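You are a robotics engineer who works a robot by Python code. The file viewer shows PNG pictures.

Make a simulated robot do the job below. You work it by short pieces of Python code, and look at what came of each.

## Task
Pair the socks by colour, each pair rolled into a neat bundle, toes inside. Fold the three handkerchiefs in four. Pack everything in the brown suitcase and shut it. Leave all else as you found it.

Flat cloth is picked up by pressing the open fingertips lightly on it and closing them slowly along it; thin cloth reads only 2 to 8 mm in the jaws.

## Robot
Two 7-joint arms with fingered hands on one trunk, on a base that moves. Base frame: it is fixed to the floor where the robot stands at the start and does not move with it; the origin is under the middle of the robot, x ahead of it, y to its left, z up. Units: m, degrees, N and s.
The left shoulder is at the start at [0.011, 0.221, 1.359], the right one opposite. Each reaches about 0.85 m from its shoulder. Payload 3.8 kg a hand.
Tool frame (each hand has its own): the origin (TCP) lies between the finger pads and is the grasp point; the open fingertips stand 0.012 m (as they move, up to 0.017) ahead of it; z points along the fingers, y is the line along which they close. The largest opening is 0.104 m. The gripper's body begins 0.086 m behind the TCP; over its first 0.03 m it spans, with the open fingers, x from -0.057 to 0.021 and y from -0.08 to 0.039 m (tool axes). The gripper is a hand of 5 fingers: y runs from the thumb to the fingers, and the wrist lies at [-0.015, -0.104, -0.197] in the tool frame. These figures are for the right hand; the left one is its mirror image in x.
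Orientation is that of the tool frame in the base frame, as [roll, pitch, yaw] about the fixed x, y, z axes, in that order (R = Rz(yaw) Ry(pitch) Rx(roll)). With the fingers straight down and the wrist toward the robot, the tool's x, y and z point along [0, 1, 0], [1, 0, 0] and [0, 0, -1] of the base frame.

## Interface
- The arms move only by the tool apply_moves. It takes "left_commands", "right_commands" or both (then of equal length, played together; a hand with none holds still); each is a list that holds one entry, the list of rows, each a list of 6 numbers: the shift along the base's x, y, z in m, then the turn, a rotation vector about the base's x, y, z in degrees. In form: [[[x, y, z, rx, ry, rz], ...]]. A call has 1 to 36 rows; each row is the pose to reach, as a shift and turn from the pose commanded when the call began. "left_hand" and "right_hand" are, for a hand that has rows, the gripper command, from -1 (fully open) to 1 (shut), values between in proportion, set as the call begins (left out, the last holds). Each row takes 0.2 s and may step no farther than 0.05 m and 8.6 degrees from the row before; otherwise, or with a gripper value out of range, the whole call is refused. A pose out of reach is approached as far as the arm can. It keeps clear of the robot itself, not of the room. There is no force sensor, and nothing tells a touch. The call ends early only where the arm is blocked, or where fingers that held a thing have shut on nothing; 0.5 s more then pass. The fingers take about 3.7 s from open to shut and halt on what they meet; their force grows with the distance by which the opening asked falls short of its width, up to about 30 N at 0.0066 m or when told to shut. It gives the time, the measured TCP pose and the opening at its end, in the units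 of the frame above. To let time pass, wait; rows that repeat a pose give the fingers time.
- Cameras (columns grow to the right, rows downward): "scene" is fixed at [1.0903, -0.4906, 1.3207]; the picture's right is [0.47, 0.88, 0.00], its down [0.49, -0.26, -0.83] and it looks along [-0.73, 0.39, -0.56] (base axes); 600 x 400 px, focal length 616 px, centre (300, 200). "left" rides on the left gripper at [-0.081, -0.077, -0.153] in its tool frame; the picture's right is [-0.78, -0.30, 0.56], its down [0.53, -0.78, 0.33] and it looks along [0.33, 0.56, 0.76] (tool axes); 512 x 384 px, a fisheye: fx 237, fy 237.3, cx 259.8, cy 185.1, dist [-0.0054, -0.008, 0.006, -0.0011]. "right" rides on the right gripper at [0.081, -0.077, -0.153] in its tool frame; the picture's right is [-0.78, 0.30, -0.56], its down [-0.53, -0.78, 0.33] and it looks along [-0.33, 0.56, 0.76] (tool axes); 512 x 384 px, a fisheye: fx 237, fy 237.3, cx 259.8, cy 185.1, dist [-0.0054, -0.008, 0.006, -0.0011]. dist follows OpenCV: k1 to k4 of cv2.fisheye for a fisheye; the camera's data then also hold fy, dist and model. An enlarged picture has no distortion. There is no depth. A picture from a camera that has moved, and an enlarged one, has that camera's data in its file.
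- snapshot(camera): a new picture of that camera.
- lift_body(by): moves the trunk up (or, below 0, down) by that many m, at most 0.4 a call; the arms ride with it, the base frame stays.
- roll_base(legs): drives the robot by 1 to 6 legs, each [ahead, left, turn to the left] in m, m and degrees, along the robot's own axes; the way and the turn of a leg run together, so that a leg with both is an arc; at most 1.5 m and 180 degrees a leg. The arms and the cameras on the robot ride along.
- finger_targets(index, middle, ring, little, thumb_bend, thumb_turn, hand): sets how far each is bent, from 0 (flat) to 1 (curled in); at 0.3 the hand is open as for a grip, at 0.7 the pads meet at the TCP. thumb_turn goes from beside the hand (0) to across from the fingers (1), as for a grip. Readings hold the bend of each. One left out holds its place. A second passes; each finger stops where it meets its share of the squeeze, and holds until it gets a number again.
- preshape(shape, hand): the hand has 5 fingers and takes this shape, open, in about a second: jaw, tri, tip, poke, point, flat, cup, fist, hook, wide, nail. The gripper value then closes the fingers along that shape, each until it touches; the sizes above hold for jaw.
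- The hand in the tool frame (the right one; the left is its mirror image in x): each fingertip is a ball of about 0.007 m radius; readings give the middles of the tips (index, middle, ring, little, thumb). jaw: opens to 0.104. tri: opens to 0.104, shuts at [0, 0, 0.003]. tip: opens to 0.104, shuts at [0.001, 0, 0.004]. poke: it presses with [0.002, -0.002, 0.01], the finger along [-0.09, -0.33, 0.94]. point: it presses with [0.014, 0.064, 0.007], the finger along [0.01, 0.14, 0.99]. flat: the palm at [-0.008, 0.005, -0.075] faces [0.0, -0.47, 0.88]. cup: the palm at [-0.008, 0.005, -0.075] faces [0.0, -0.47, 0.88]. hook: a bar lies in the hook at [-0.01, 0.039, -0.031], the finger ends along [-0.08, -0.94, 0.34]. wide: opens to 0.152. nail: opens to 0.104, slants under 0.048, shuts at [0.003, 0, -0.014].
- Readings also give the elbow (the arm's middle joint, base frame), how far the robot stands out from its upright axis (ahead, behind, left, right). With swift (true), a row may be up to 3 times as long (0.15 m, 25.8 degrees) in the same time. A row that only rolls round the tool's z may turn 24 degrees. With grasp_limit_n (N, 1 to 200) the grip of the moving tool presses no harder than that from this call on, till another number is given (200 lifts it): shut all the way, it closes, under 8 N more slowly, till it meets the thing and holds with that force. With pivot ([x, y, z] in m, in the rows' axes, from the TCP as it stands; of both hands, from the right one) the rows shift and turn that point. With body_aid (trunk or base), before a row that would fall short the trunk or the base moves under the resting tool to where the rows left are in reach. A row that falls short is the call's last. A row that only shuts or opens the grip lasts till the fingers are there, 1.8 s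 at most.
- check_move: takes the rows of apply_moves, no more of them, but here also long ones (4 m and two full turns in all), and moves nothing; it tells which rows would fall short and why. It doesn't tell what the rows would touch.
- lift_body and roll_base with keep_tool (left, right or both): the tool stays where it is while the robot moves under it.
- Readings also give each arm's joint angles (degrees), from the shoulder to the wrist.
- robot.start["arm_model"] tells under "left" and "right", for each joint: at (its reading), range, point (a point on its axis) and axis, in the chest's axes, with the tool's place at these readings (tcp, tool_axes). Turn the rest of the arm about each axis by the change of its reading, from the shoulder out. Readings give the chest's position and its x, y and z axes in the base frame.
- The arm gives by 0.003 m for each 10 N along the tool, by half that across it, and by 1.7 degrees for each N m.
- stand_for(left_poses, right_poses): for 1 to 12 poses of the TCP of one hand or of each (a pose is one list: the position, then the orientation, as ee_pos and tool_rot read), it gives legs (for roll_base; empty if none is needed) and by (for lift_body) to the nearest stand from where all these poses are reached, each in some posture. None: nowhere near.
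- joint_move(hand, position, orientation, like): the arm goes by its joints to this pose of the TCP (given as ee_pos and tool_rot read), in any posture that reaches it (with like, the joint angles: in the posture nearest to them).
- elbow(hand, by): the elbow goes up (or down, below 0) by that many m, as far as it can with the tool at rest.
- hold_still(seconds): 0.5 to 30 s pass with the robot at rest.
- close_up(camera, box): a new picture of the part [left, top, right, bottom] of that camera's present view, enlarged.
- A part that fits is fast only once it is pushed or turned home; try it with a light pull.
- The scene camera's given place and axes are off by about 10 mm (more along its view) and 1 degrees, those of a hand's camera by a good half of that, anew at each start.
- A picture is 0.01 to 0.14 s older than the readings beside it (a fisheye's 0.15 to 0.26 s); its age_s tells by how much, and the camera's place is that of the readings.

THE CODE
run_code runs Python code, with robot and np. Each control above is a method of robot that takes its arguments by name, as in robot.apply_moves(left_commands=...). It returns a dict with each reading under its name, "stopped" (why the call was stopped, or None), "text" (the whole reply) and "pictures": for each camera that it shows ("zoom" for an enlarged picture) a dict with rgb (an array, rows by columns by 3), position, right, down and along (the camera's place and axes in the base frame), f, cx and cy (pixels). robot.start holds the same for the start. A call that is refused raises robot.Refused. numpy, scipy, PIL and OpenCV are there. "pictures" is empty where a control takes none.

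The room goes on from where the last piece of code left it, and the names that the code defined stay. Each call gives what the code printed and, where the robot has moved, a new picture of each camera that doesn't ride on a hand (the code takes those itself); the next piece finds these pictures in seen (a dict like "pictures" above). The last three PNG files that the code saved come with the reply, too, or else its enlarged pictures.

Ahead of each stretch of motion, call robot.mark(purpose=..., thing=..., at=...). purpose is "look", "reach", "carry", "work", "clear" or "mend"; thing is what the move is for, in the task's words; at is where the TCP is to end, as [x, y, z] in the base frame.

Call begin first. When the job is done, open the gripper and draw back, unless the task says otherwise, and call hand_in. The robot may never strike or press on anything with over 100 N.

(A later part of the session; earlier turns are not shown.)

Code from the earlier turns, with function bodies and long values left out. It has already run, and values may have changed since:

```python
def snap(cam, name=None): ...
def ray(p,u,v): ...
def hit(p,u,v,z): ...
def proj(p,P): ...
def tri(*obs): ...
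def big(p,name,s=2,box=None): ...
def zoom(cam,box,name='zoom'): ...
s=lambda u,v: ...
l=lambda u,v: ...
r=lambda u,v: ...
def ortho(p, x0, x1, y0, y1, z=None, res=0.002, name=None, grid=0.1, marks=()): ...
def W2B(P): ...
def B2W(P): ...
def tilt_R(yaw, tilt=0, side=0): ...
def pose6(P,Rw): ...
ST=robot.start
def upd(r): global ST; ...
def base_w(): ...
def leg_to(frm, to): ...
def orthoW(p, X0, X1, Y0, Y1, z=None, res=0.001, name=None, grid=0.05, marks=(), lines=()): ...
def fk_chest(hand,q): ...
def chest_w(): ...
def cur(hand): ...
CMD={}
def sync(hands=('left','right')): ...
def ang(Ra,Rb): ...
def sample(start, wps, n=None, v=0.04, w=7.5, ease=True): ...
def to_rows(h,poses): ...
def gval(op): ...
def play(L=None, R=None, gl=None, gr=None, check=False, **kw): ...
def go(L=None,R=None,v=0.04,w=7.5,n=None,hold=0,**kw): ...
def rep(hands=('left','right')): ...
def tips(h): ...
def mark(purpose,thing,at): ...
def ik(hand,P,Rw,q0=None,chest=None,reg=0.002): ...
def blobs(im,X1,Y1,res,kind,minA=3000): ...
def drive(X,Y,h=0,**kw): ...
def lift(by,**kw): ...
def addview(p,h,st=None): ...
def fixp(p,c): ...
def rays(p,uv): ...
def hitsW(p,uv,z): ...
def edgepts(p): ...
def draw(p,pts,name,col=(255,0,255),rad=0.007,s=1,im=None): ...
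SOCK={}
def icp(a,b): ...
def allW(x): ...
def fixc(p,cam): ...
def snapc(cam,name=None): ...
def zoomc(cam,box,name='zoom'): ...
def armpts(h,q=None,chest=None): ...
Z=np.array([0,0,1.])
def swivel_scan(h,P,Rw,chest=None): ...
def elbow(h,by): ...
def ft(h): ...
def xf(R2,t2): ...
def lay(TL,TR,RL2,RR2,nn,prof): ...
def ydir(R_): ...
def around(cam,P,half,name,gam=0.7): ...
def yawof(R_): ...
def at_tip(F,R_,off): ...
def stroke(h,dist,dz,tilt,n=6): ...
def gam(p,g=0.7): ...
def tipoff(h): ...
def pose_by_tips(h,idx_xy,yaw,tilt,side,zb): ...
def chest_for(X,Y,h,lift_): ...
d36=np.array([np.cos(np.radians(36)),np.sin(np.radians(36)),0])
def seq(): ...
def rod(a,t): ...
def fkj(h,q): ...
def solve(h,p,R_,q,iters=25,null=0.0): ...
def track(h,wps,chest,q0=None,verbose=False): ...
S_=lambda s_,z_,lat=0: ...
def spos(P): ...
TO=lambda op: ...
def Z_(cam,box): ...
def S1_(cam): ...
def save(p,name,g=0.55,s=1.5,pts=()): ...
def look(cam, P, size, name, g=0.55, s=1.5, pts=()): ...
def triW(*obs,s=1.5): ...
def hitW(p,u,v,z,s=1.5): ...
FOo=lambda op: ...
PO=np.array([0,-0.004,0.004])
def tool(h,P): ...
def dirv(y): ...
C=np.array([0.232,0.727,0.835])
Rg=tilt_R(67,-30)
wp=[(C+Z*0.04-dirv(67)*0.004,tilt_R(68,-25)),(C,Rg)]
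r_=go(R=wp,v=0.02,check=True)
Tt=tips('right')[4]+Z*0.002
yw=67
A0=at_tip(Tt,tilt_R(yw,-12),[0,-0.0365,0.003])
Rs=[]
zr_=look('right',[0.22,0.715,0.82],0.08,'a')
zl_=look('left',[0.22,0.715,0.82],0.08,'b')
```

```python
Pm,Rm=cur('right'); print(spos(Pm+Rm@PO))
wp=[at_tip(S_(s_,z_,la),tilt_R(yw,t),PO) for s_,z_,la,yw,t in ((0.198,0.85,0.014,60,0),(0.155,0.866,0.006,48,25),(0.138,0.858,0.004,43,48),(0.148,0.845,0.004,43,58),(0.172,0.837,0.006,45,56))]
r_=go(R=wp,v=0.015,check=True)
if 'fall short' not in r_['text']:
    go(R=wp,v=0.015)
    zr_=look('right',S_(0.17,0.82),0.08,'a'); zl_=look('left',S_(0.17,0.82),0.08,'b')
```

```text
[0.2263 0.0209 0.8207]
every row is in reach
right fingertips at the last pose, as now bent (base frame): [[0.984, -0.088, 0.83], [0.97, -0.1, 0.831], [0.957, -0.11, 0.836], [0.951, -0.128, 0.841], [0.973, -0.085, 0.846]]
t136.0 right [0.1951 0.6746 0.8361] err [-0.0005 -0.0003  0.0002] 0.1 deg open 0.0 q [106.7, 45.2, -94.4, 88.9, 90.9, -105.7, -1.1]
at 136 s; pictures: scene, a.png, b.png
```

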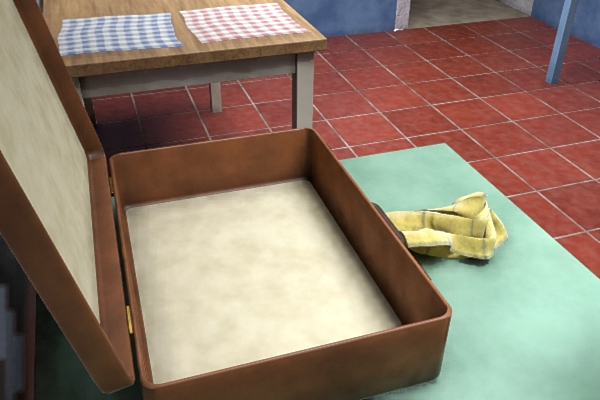

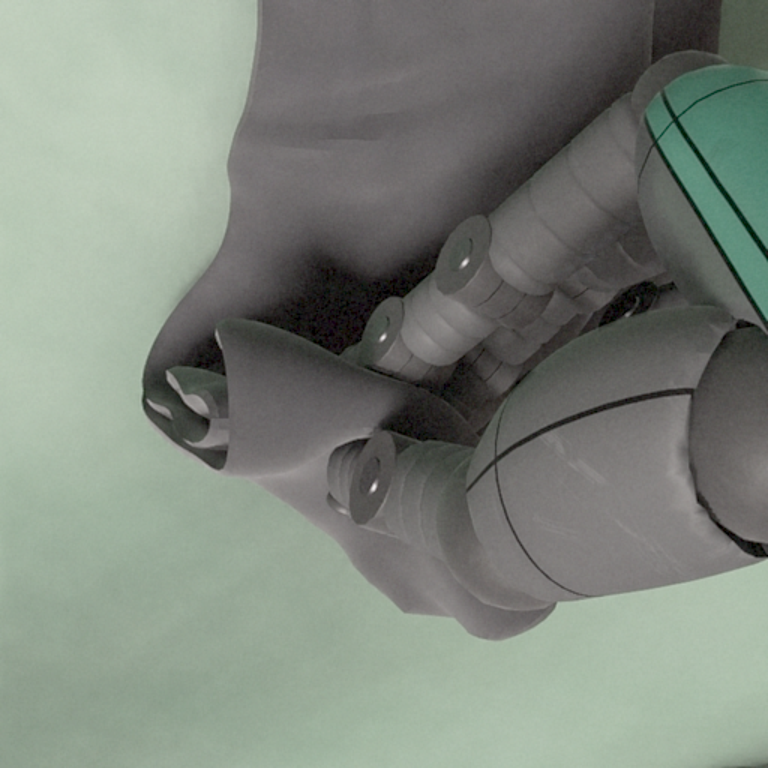

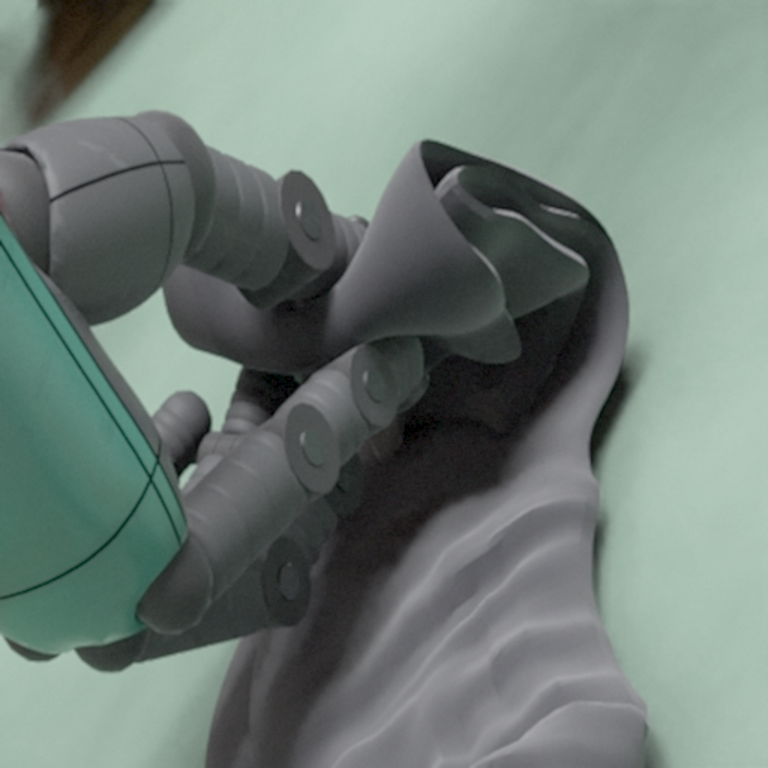

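```python
def release_thumb(yw,tilt0,op,fwd,zend,n=11,tiltend=5):
    Tt=tips('right')[4]; y0=np.array(ST['right_fingertips'])[4,1]; Rs=[]
    for i in range(n):
        t=(i+1)/n; th=np.interp(t,[0,0.25,0.5,1],[tilt0,tilt0*0.64,tilt0*0.4,tiltend])
        Rs.append(at_tip(Tt+dirv(yw)*fwd*t+Z*(zend-Tt[2])*t**2,tilt_R(yw,th),[0,y0+(-(op/2+0.008)-y0)*t,0.003]))
    return Rs
mark('clear','dark socks',S_(0.22,0.84))
play(R=release_thumb(45,56,0.06,0.008,0.838),gr=gval(0.06),grasp_limit_n=200); ft('right')
zr_=look('right',S_(0.18,0.82),0.08,'a'); zl_=look('left',S_(0.18,0.82),0.08,'b')
```

```text
t139.0 right [0.2194 0.6993 0.8388] err [-0.0006  0.0001  0.0011] 0.1 deg open 0.0589 q [97.3, 76.0, -82.0, 115.3, 92.1, -59.3, -6.6]
right tips [[0.0064, 0.0369, 0.0042], [-0.0107, 0.0368, 0.0034], [-0.0264, 0.0373, 0.0004], [-0.0426, 0.0391, -0.0115], [0.0008, -0.0381, 0.0039]] [0.47, 0.47, 0.47, 0.47, 0.48, 1.0] z [0.8315 0.8323 0.8352 0.8468 0.8382]
at 139 s; pictures: scene, a.png, b.png
```

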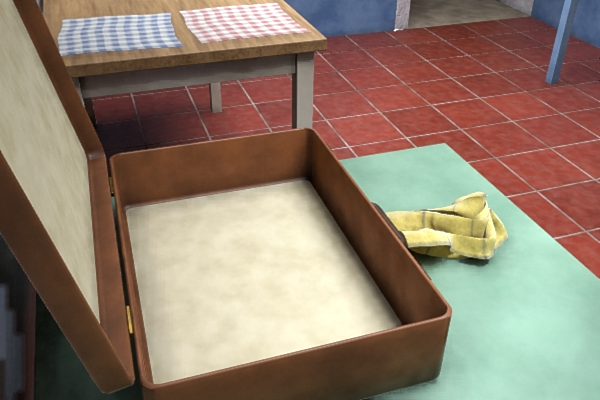

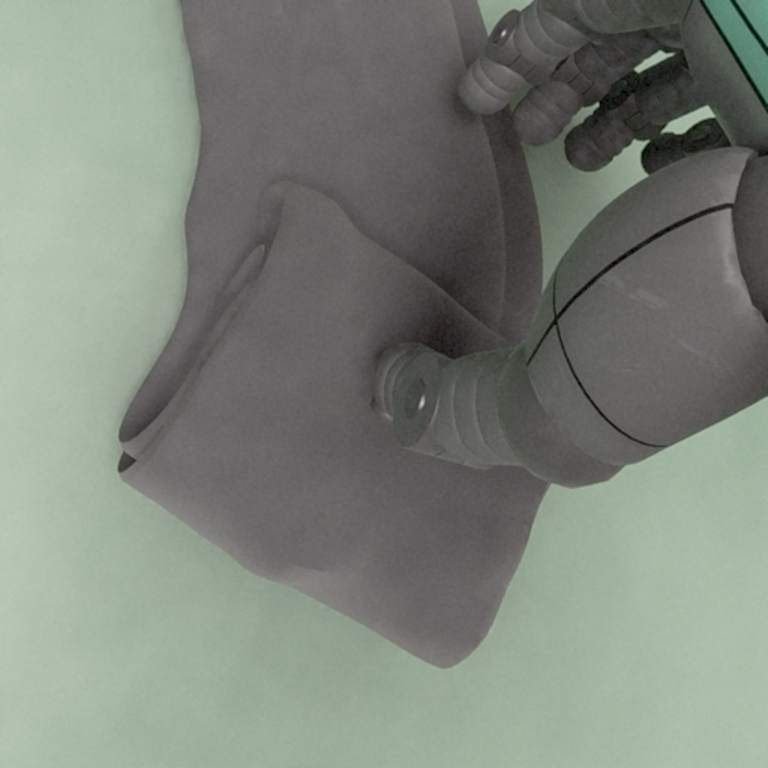

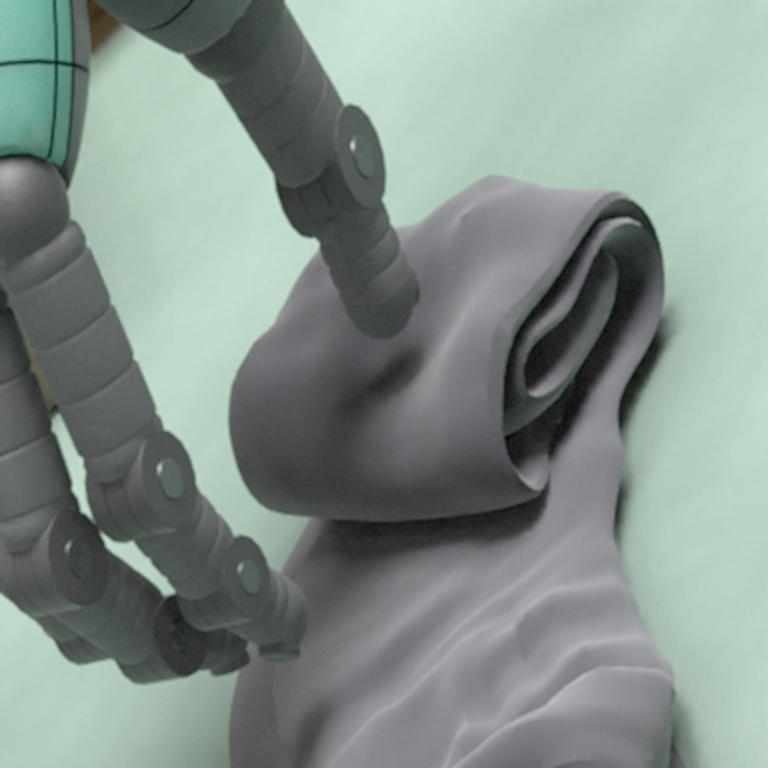

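```python
for nm,a_,b_ in [('front inner top',(285,183),(497,345)),('rear inner',(122,470),(625,195)),('inner fold front',(262,248),(528,392))]:
    X,e=triW((zr_,*a_),(zl_,*b_)); print(nm,X,spos(X),e)
for z_ in (0.815,0.825): print(z_,[spos(hitW(zr_,u,v,z_)) for u,v in ((122,470),(260,572),(450,667),(285,183),(495,345))])
print(spos(tips('right')[4]))
```

```text
front inner top [0.179  0.7184 0.8356] [0.1897 0.0518 0.8356] [0.0017 0.0017]
rear inner [0.1398 0.6737 0.8189] [0.1317 0.0387 0.8189] [0.0012 0.0012]
inner fold front [0.177  0.7062 0.8187] [0.1809 0.0431 0.8187] [0.0008 0.0008]
0.815 [array([0.1308, 0.0386, 0.815 ]), array([0.129 , 0.0013, 0.815 ]), array([ 0.1334, -0.0518,  0.815 ]), array([0.198 , 0.0464, 0.815 ]), array([ 0.1996, -0.0252,  0.815 ])]
0.825 [array([0.131 , 0.0409, 0.825 ]), array([0.1292, 0.0057, 0.825 ]), array([ 0.1334, -0.0445,  0.825 ]), array([0.1945, 0.0484, 0.825 ]), array([ 0.1962, -0.0194,  0.825 ])]
[0.1731 0.0074 0.8382]
at 139 s; pictures: none, as the robot has not moved
```

```python
def two_tip(T,F,yw):
    # pose that puts the thumb tip at T and the finger tips at F (both in the plane of yaw yw)
    d=F-T; th=-np.degrees(np.arctan2(d[2],d@dirv(yw))); R_=tilt_R(yw,th); return ((T+F)/2-R_@np.array([0,0,0.0035]),R_), np.linalg.norm(d)-0.015, th
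yw=37
T0=S_(0.114,0.8078,0.003); F0=S_(0.172,0.838,0.003)
A0,op,th=two_tip(T0,F0,yw); print(op,th)
mark('reach','dark socks',A0[0])
up=at_tip(S_(0.14,0.862,0.005),tilt_R(41,-8),TO(0.055)); up2=(A0[0]+Z*0.025-d36*0.005,A0[1])
go(R=[up,up2,A0],v=0.02,gr=gval(op)); print(tips('right').round(4))
zr_=look('right',S_(0.16,0.82),0.08,'a'); zl_=look('left',S_(0.16,0.82),0.08,'b')
```

```text
0.050391436748247115 -27.509101740565495
t141.1 right [0.1675 0.65   0.8265] err [-0.0011 -0.0005  0.0005] 0.2 deg open 0.0499 q [102.8, 109.5, -106.1, 130.5, 127.2, -17.5, -53.6]
[[0.188  0.6733 0.8388]
 [0.1974 0.6591 0.8379]
 [0.2074 0.6463 0.8421]
 [0.2139 0.6307 0.8532]
 [0.1454 0.633  0.8092]]
at 141 s; pictures: scene, a.png, b.png
```

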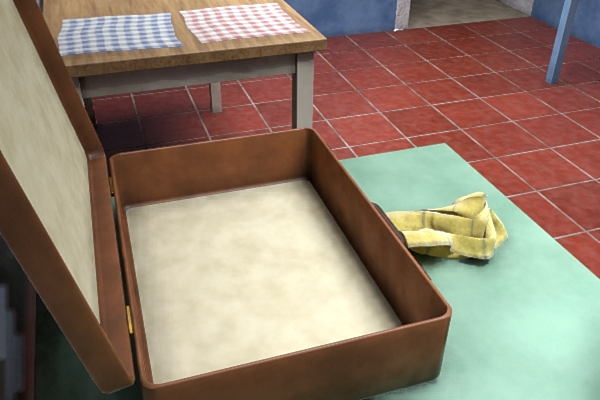

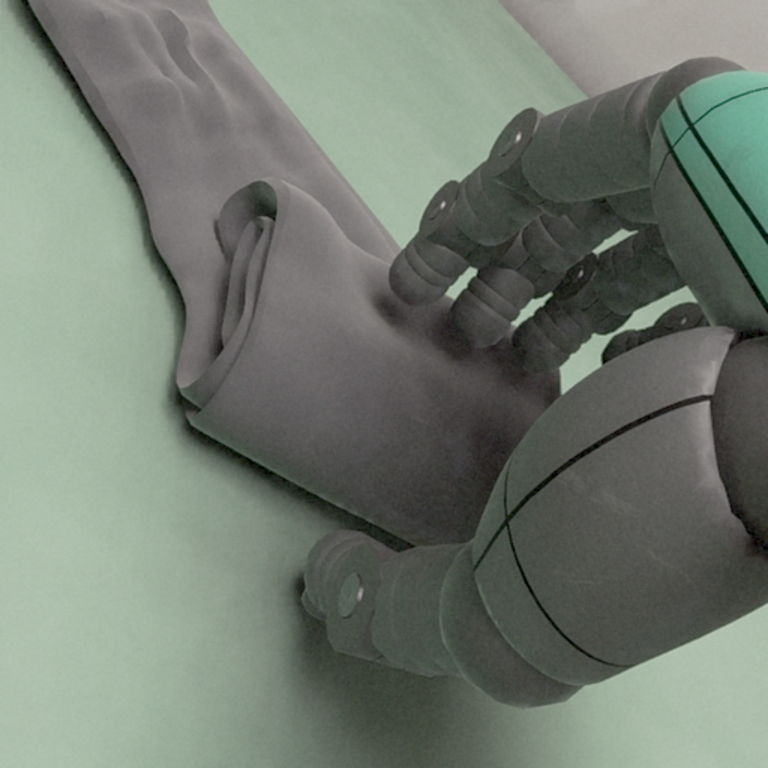

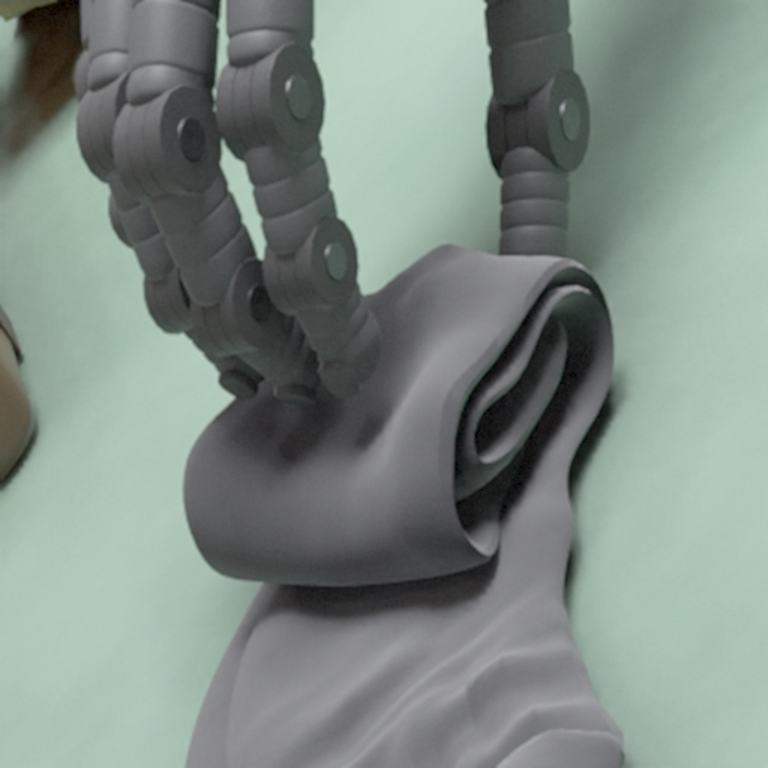

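```python
def close_path(T0,F0,T1,F1,yw,n,hold=2):
    Rs=[]
    for i in range(n):
        t=(i+1)/n; Rs.append(two_tip(T0+(T1-T0)*t,F0+(F1-F0)*min(1,t*1.6),yw)[0])
    return Rs+[Rs[-1]]*hold
mark('work','dark socks',S_(0.158,0.82))
Rs=close_path(T0-Z*0.001,F0,S_(0.149,0.8075,0.003),S_(0.169,0.8225,0.003),yw,8)
play(R=Rs,gr=1,grasp_limit_n=10); ft('right')
zr_=look('right',S_(0.16,0.82),0.08,'a'); zl_=look('left',S_(0.16,0.82),0.08,'b')
```

```text
t143.6 right [0.181  0.6591 0.8196] err [-0.0002 -0.0005  0.0018] 0.0 deg open 0.0 q [124.7, 111.5, -130.7, 127.6, 147.4, -15.8, -81.2]
right tips [[0.0052, 0.008, 0.0049], [-0.0105, 0.0051, 0.0053], [-0.0281, 0.0013, 0.0002], [-0.0423, 0.0016, -0.0118], [0.001, -0.016, 0.0041]] [0.67, 0.69, 0.72, 0.72, 0.7, 1.0] z [0.8205 0.8184 0.8202 0.83   0.8067]
at 144 s; pictures: scene, a.png, b.png
```

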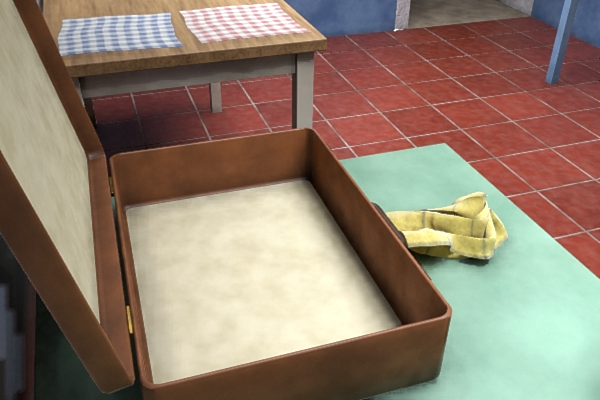

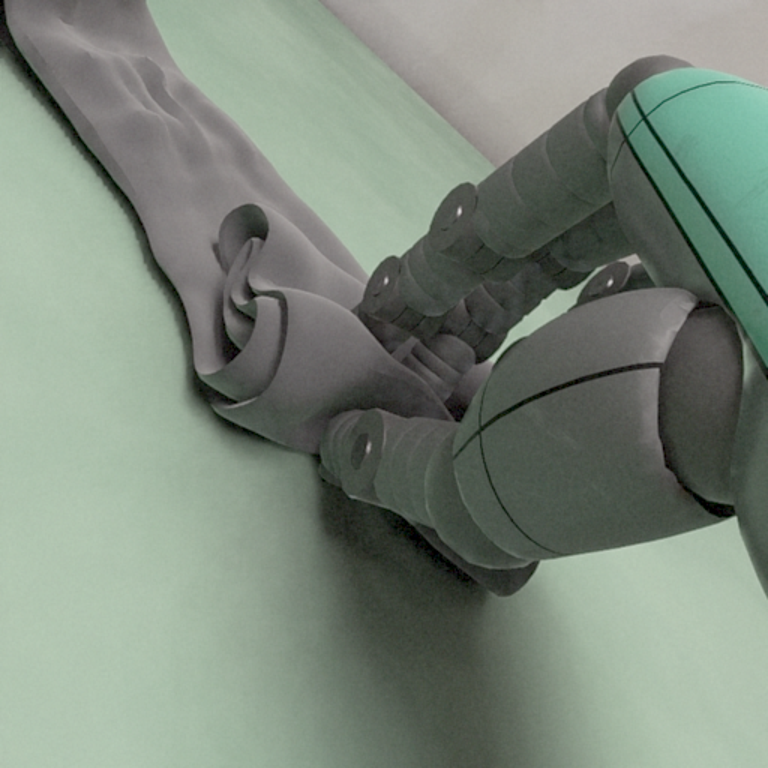

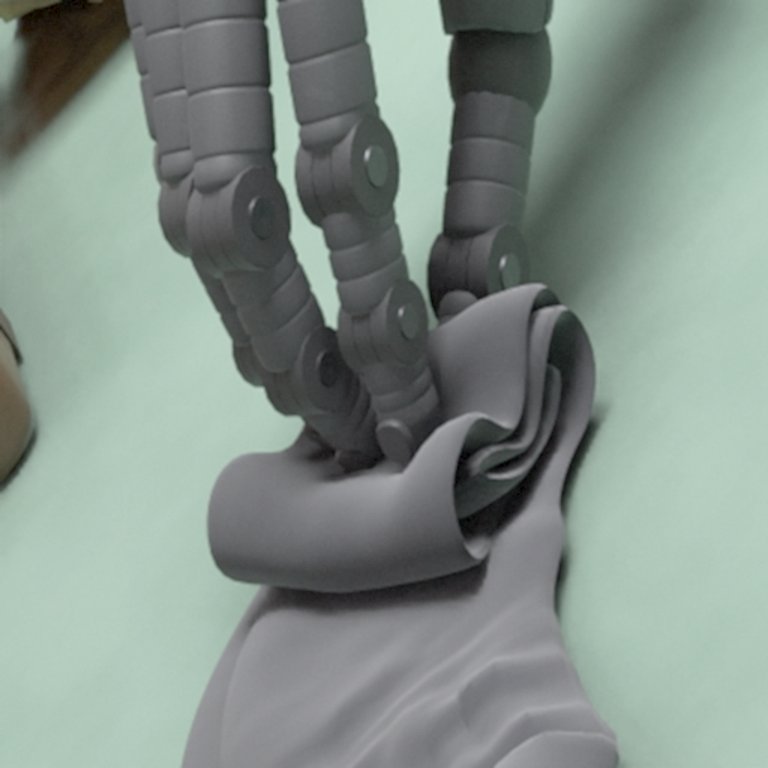

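```python
Pm,Rm=cur('right'); print(Pm+Rm@PO)
wp=[at_tip(p_,tilt_R(yw_,t),PO) for p_,yw_,t in (([0.186,0.665,0.835],40,-10),([0.199,0.679,0.852],47,22),([0.215,0.70,0.854],57,52))]
r_=go(R=wp,v=0.015,check=True)
if 'fall short' not in r_['text']:
    go(R=wp,v=0.015)
    zr_=look('right',[0.21,0.69,0.825],0.08,'a'); zl_=look('left',[0.21,0.69,0.825],0.08,'b')
```

```text
[0.1804 0.6587 0.814 ]
every row is in reach
right fingertips at the last pose, as now bent (base frame): [[1.011, -0.116, 0.845], [0.998, -0.13, 0.845], [0.987, -0.142, 0.853], [0.985, -0.16, 0.86], [0.996, -0.113, 0.863]]
t149.2 right [0.218  0.7043 0.8539] err [-0.0001 -0.0004  0.0006] 0.1 deg open 0.0 q [104.4, 40.8, -87.4, 88.4, 86.8, -106.9, -9.8]
at 150 s; pictures: scene, a.png, b.png
```

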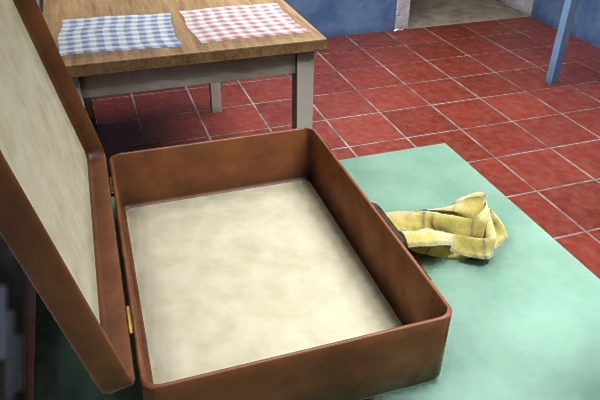

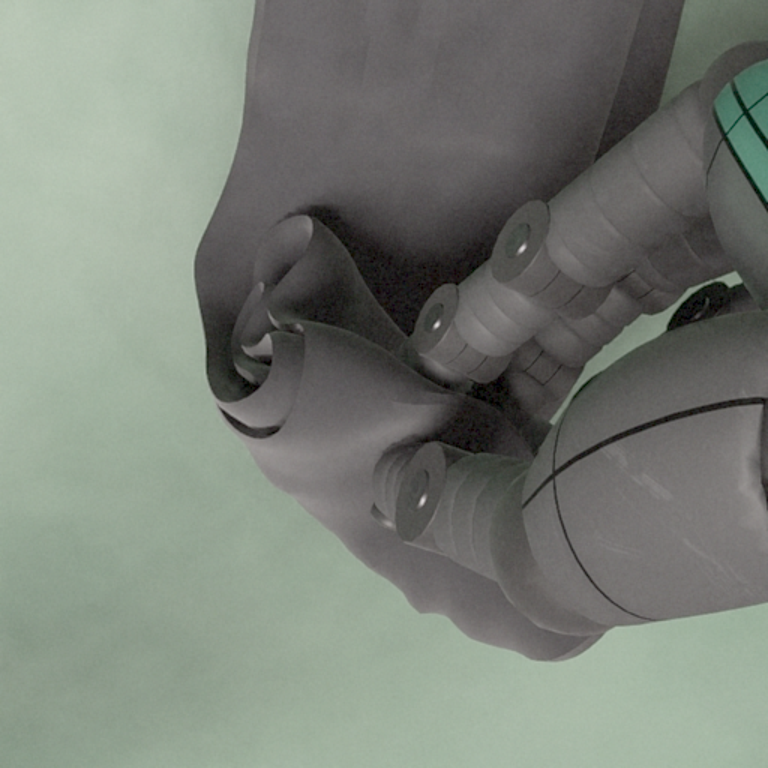

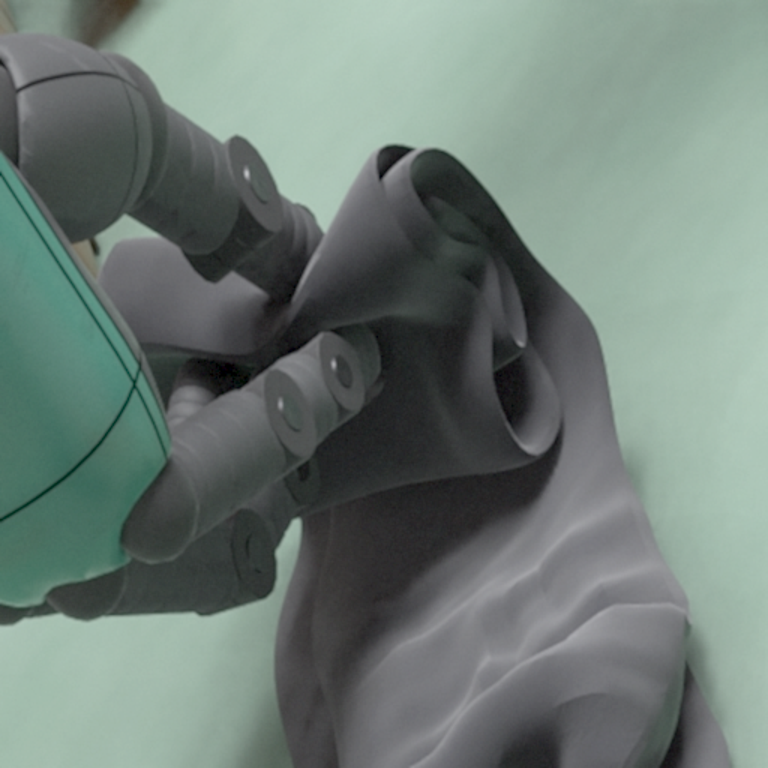

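```python
wp=[at_tip(p_,tilt_R(yw_,t),PO) for p_,yw_,t in (([0.224,0.714,0.849],63,57),([0.232,0.729,0.840],70,57))]
go(R=wp,v=0.012)
mark('clear','dark socks',[0.245,0.77,0.845])
play(R=release_thumb(70,57,0.06,0.008,0.843),gr=gval(0.06),grasp_limit_n=200); ft('right')
zr_=look('right',[0.225,0.725,0.82],0.08,'a'); zl_=look('left',[0.225,0.725,0.82],0.08,'b')
orthoW(gam(zr_,0.5),0.12,0.33,0.62,0.85,z=0.82,name='c',res=0.0004,lines=[SOCK['dark_near']]);
```

```text
t154.6 right [0.2337 0.7343 0.8389] err [-0.0002  0.0001  0.0001] 0.3 deg open 0.0 q [107.4, 31.8, -94.7, 84.0, 85.9, -105.5, -18.6]
t157.3 right [0.2457 0.7661 0.8433] err [ 0.     -0.0006  0.0006] 0.1 deg open 0.0597 q [94.4, 59.7, -76.4, 102.5, 101.2, -67.0, -30.3]
right tips [[0.006, 0.0386, 0.0039], [-0.0109, 0.0372, 0.0033], [-0.0272, 0.0378, -0.0002], [-0.0435, 0.0395, -0.0127], [0.0002, -0.0397, 0.0024]] [0.46, 0.47, 0.47, 0.47, 0.48, 1.0] z [0.8361 0.8368 0.8403 0.8526 0.8443]
at 157 s; pictures: scene, a.png, b.png, c.png
```

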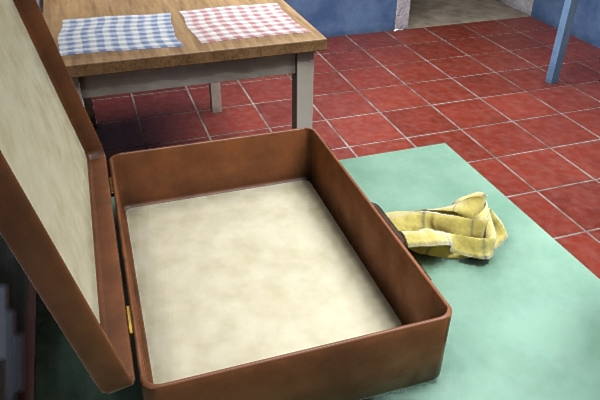

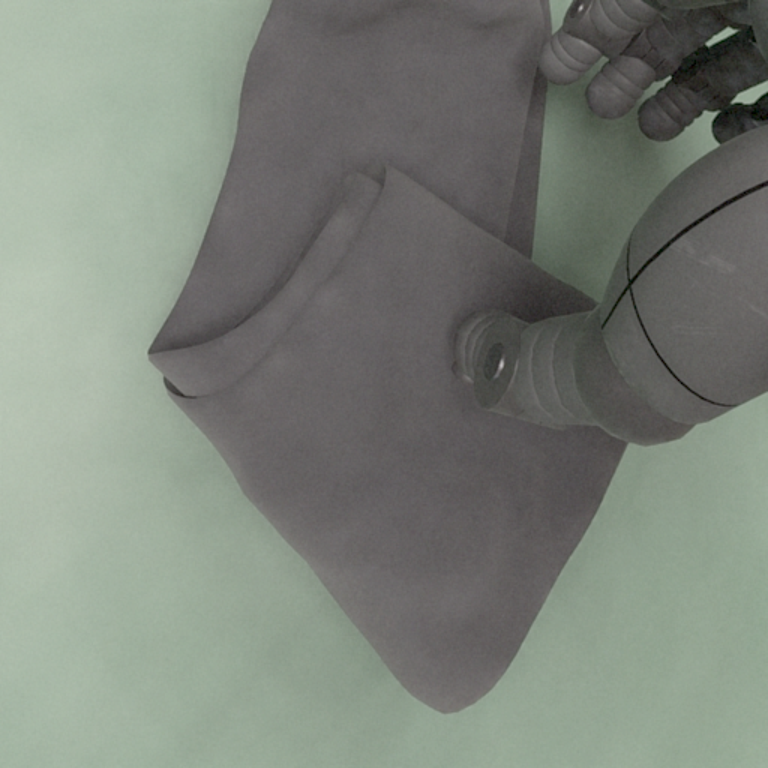

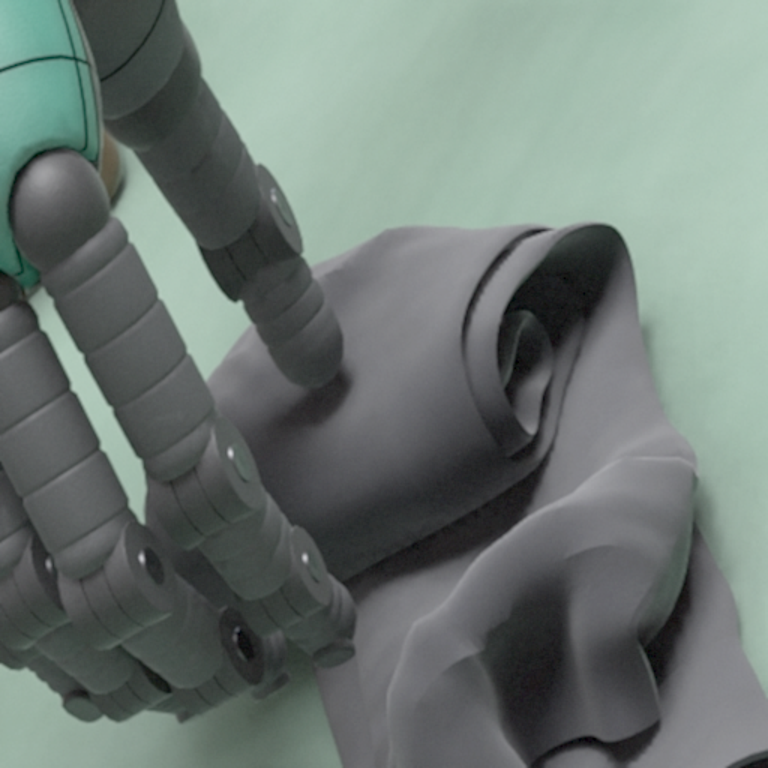

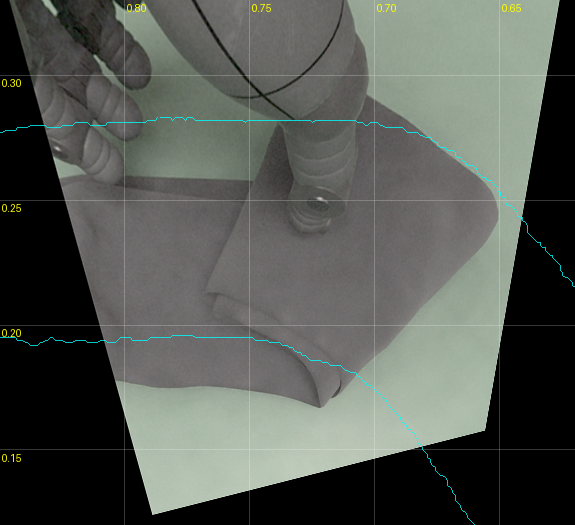

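```python
yw=-33
T0=np.array([0.207,0.787,0.8125]); F0=T0+dirv(yw)*0.1185+Z*0.008
A0,op,th=two_tip(T0,F0,yw); print(op,th,A0[0])
wp=[(CMD['right'][0]+Z*0.035,tilt_R(55,0)),(A0[0]+Z*0.06,A0[1])]
r_=go(R=wp,v=0.03,check=True)
if 'fall short' not in r_['text']:
    mark('reach','dark socks',A0[0])
    go(R=wp,v=0.03,gr=-1)
    zr_=look('right',[0.235,0.74,0.82],0.10,'a'); zl_=look('left',[0.225,0.76,0.82],0.11,'b')
    orthoW(gam(zr_,0.5),0.12,0.35,0.62,0.92,z=0.815,name='c',res=0.0004,marks=[T0,F0]);
```

```text
0.10376973520219704 -3.86220905386517 [0.2565 0.7549 0.82  ]
every row is in reach
right fingertips at the last pose, as now bent (base frame): [[1.028, -0.199, 0.879], [1.016, -0.187, 0.879], [1.004, -0.177, 0.883], [0.991, -0.167, 0.895], [1.075, -0.138, 0.875]]
t160.8 right [0.2557 0.7547 0.8799] err [-0.0008 -0.0001 -0.0001] 0.1 deg open 0.0966 q [101.6, 50.6, -82.1, 119.7, 49.7, -102.2, 95.7]
at 161 s; pictures: scene, a.png, b.png, c.png
```

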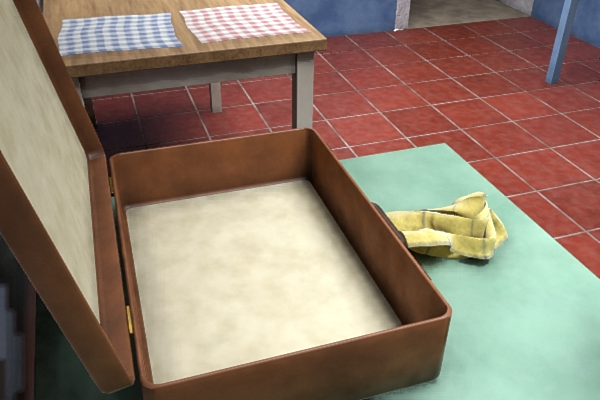

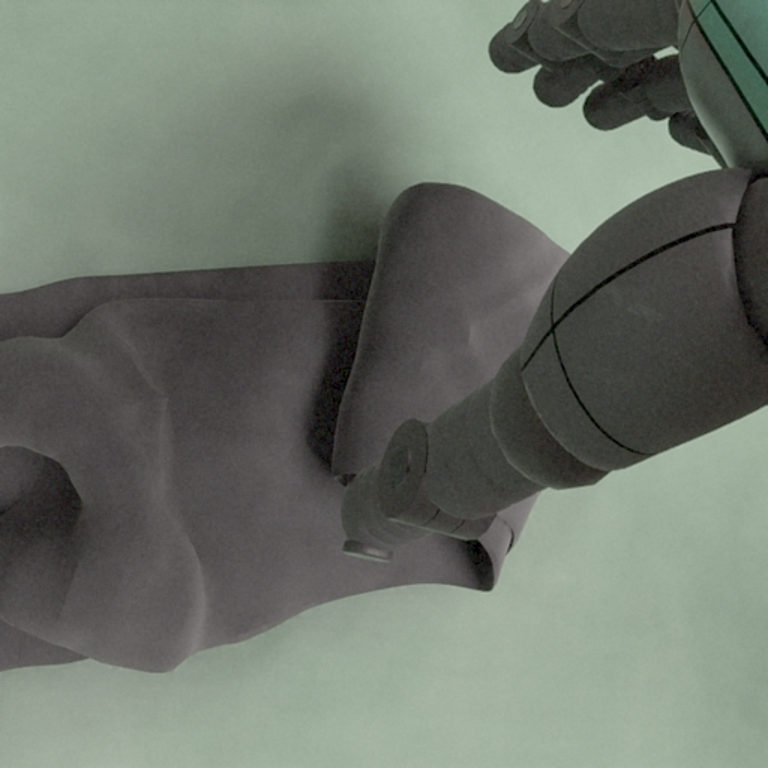

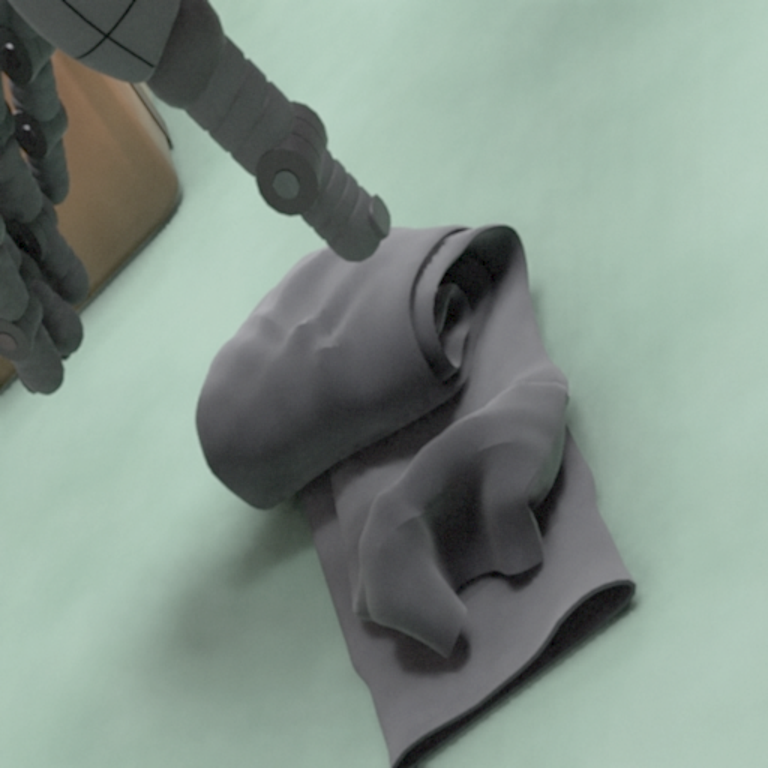

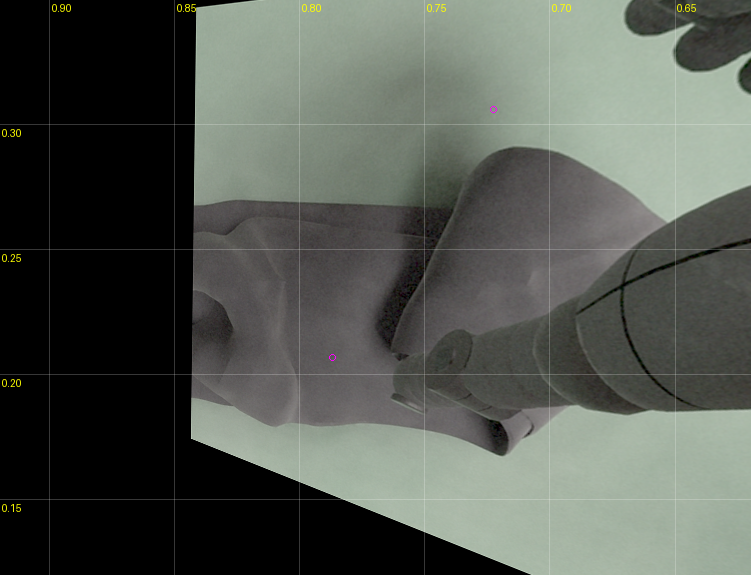

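```python
T0=np.array([0.214,0.785,0.8085]); F0=T0+dirv(yw)*0.1185+Z*0.010
A0,op,th=two_tip(T0,F0,yw)
go(R=[(A0[0]+Z*0.015,A0[1]),A0],v=0.02,hold=1); print(tips('right').round(4))
mark('work','dark socks',A0[0])
upd(robot.finger_targets(index=0.53,middle=0.55,ring=0.55,little=0.5,hand='right')); rep(['right']); print(tips('right').round(4))
zr_=look('right',[0.235,0.74,0.82],0.10,'a'); zl_=look('left',[0.225,0.76,0.82],0.11,'b')
```

```text
t164.6 right [0.2635 0.7531 0.817 ] err [0.     0.0002 0.    ] 0.1 deg open 0.0966 q [96.3, 50.4, -87.5, 118.3, 41.7, -96.3, 99.1]
[[0.3152 0.7268 0.8196]
 [0.3071 0.7126 0.8182]
 [0.2981 0.6987 0.8217]
 [0.2852 0.6874 0.8401]
 [0.2141 0.7862 0.8109]]
t165.9 right [0.2636 0.753  0.8173] err [0.0001 0.0002 0.0003] 0.1 deg open 0.0745 q [96.3, 50.4, -87.5, 118.3, 41.8, -96.3, 99.1]
[[0.2915 0.7427 0.8154]
 [0.2806 0.7294 0.8161]
 [0.2724 0.7144 0.8183]
 [0.2745 0.6937 0.8335]
 [0.2142 0.7862 0.8112]]
at 166 s; pictures: scene, a.png, b.png
```

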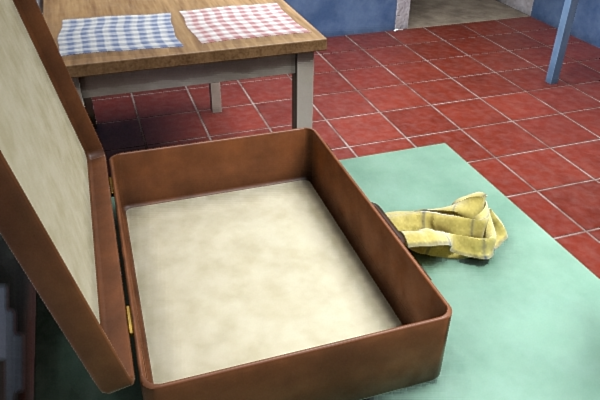

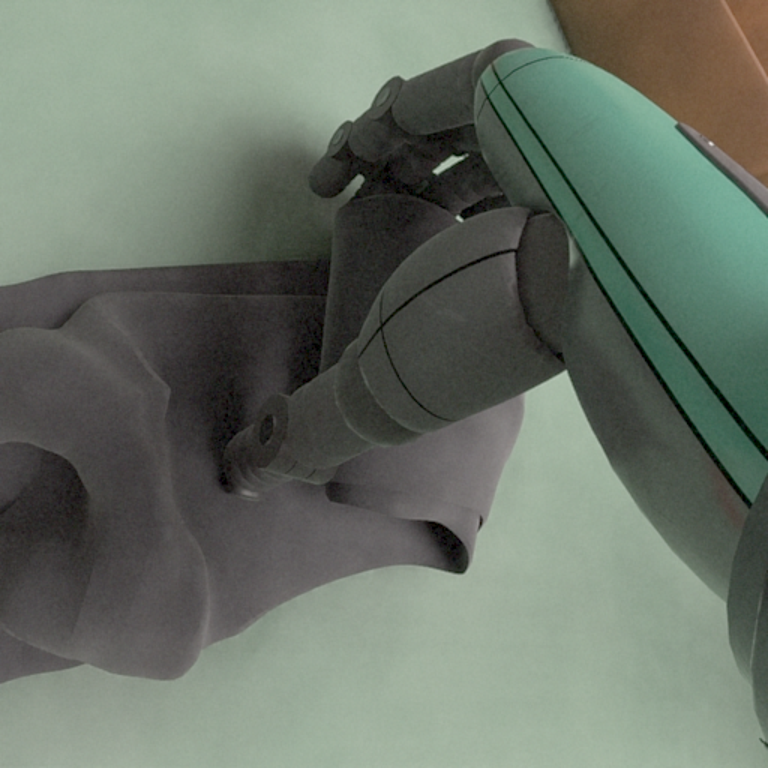

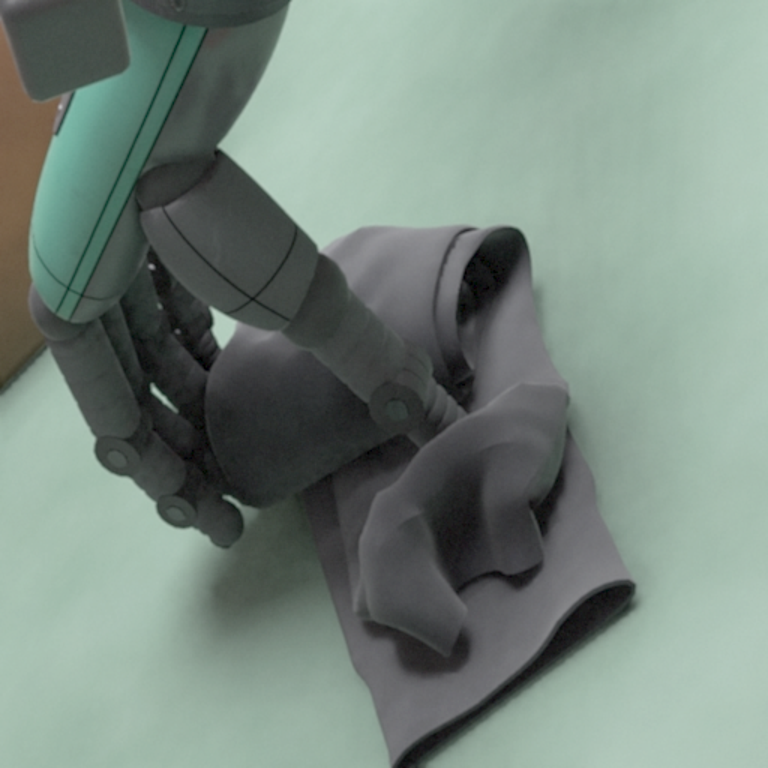

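```python
upd(robot.finger_targets(index=0.66,middle=0.68,ring=0.66,little=0.58,hand='right')); rep(['right']); print(tips('right').round(4))
zr_=look('right',[0.235,0.74,0.82],0.10,'a'); zl_=look('left',[0.225,0.76,0.82],0.11,'b')
orthoW(gam(zr_,0.5),0.12,0.35,0.62,0.92,z=0.815,name='c',res=0.0004);
```

```text
t167.0 right [0.2636 0.753  0.8173] err [0.0001 0.0002 0.0003] 0.1 deg open 0.0577 q [96.3, 50.4, -87.5, 118.3, 41.8, -96.3, 99.1]
[[0.2781 0.7509 0.814 ]
 [0.2672 0.7382 0.8143]
 [0.2587 0.722  0.8172]
 [0.2619 0.703  0.832 ]
 [0.2142 0.7862 0.8112]]
at 167 s; pictures: scene, a.png, b.png, c.png
```

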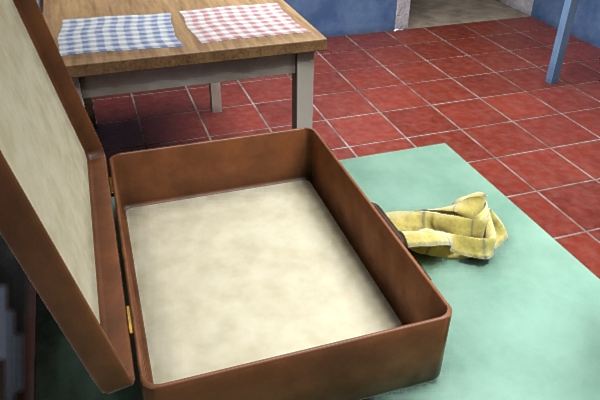

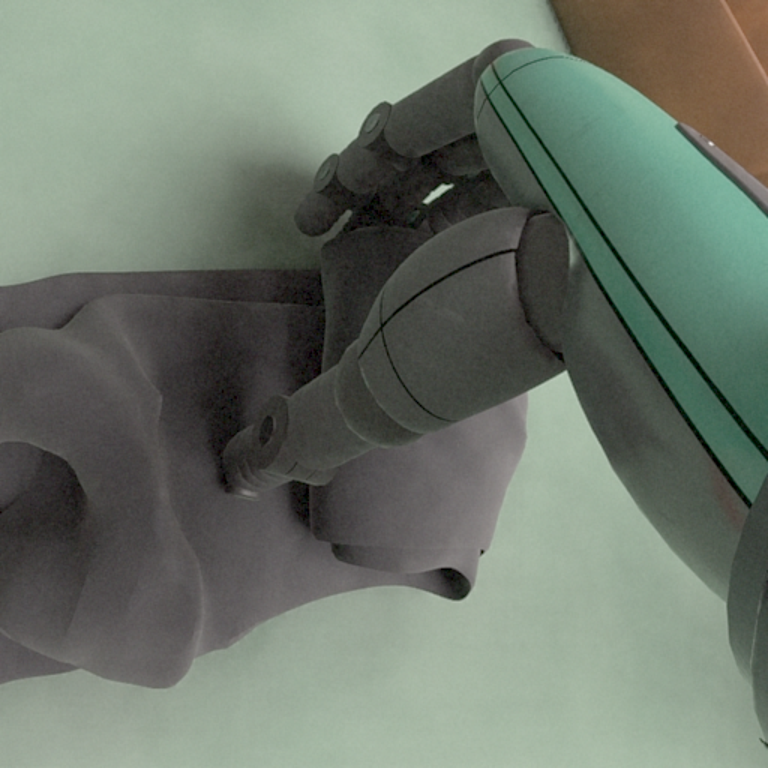

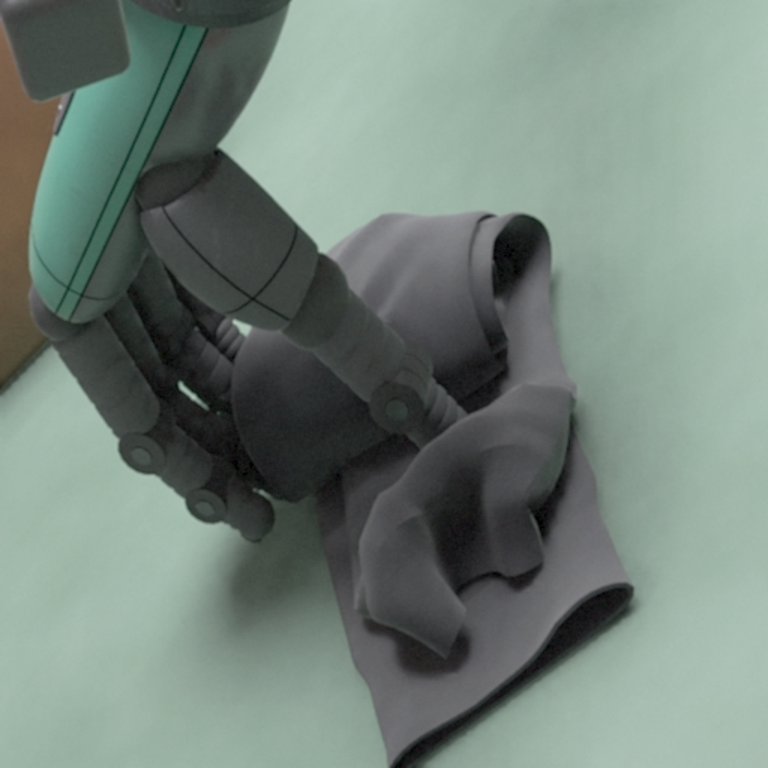

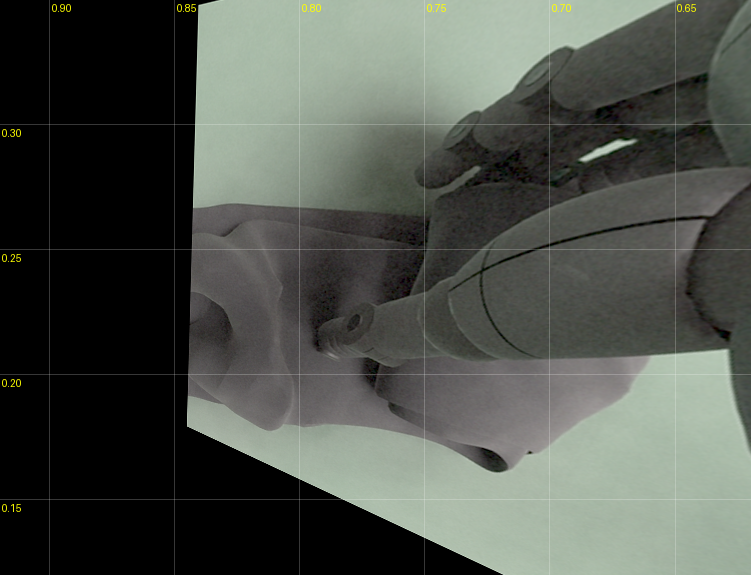

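```python
P0,R0p=CMD['right']
mark('reach','dark socks',[0.222,0.82,0.83])
Rs=[(P0,R0p)]*2+[(P0+Z*0.004+dirv(-33)*0.004,R0p)]
T1=np.array([0.222,0.789,0.8085]); yw=86
B0,op,th=two_tip(T1,T1+dirv(yw)*0.068+Z*0.002,yw)
st=Rs[-1]; wp=[(P0+Z*0.05+dirv(-33)*0.012,tilt_R(-20,-3)),(B0[0]+Z*0.055,B0[1])]
Rs+=sample(st,wp,sample(st,wp,None,0.03,7.5),0.03,7.5)
play(R=Rs,gr=gval(0.09))
zr_=look('right',[0.225,0.83,0.81],0.08,'a'); zl_=look('left',[0.225,0.83,0.82],0.08,'b')
orthoW(gam(zr_,0.5),0.14,0.32,0.7,0.95,z=0.81,name='c',res=0.0004);
```

```text
t172.1 right [0.2238 0.8227 0.8683] err [-0.0006 -0.0001  0.0003] 0.3 deg open 0.0899 q [95.8, 55.3, -76.3, 102.5, 111.7, -67.3, -43.3]
at 172 s; pictures: scene, a.png, b.png, c.png
```

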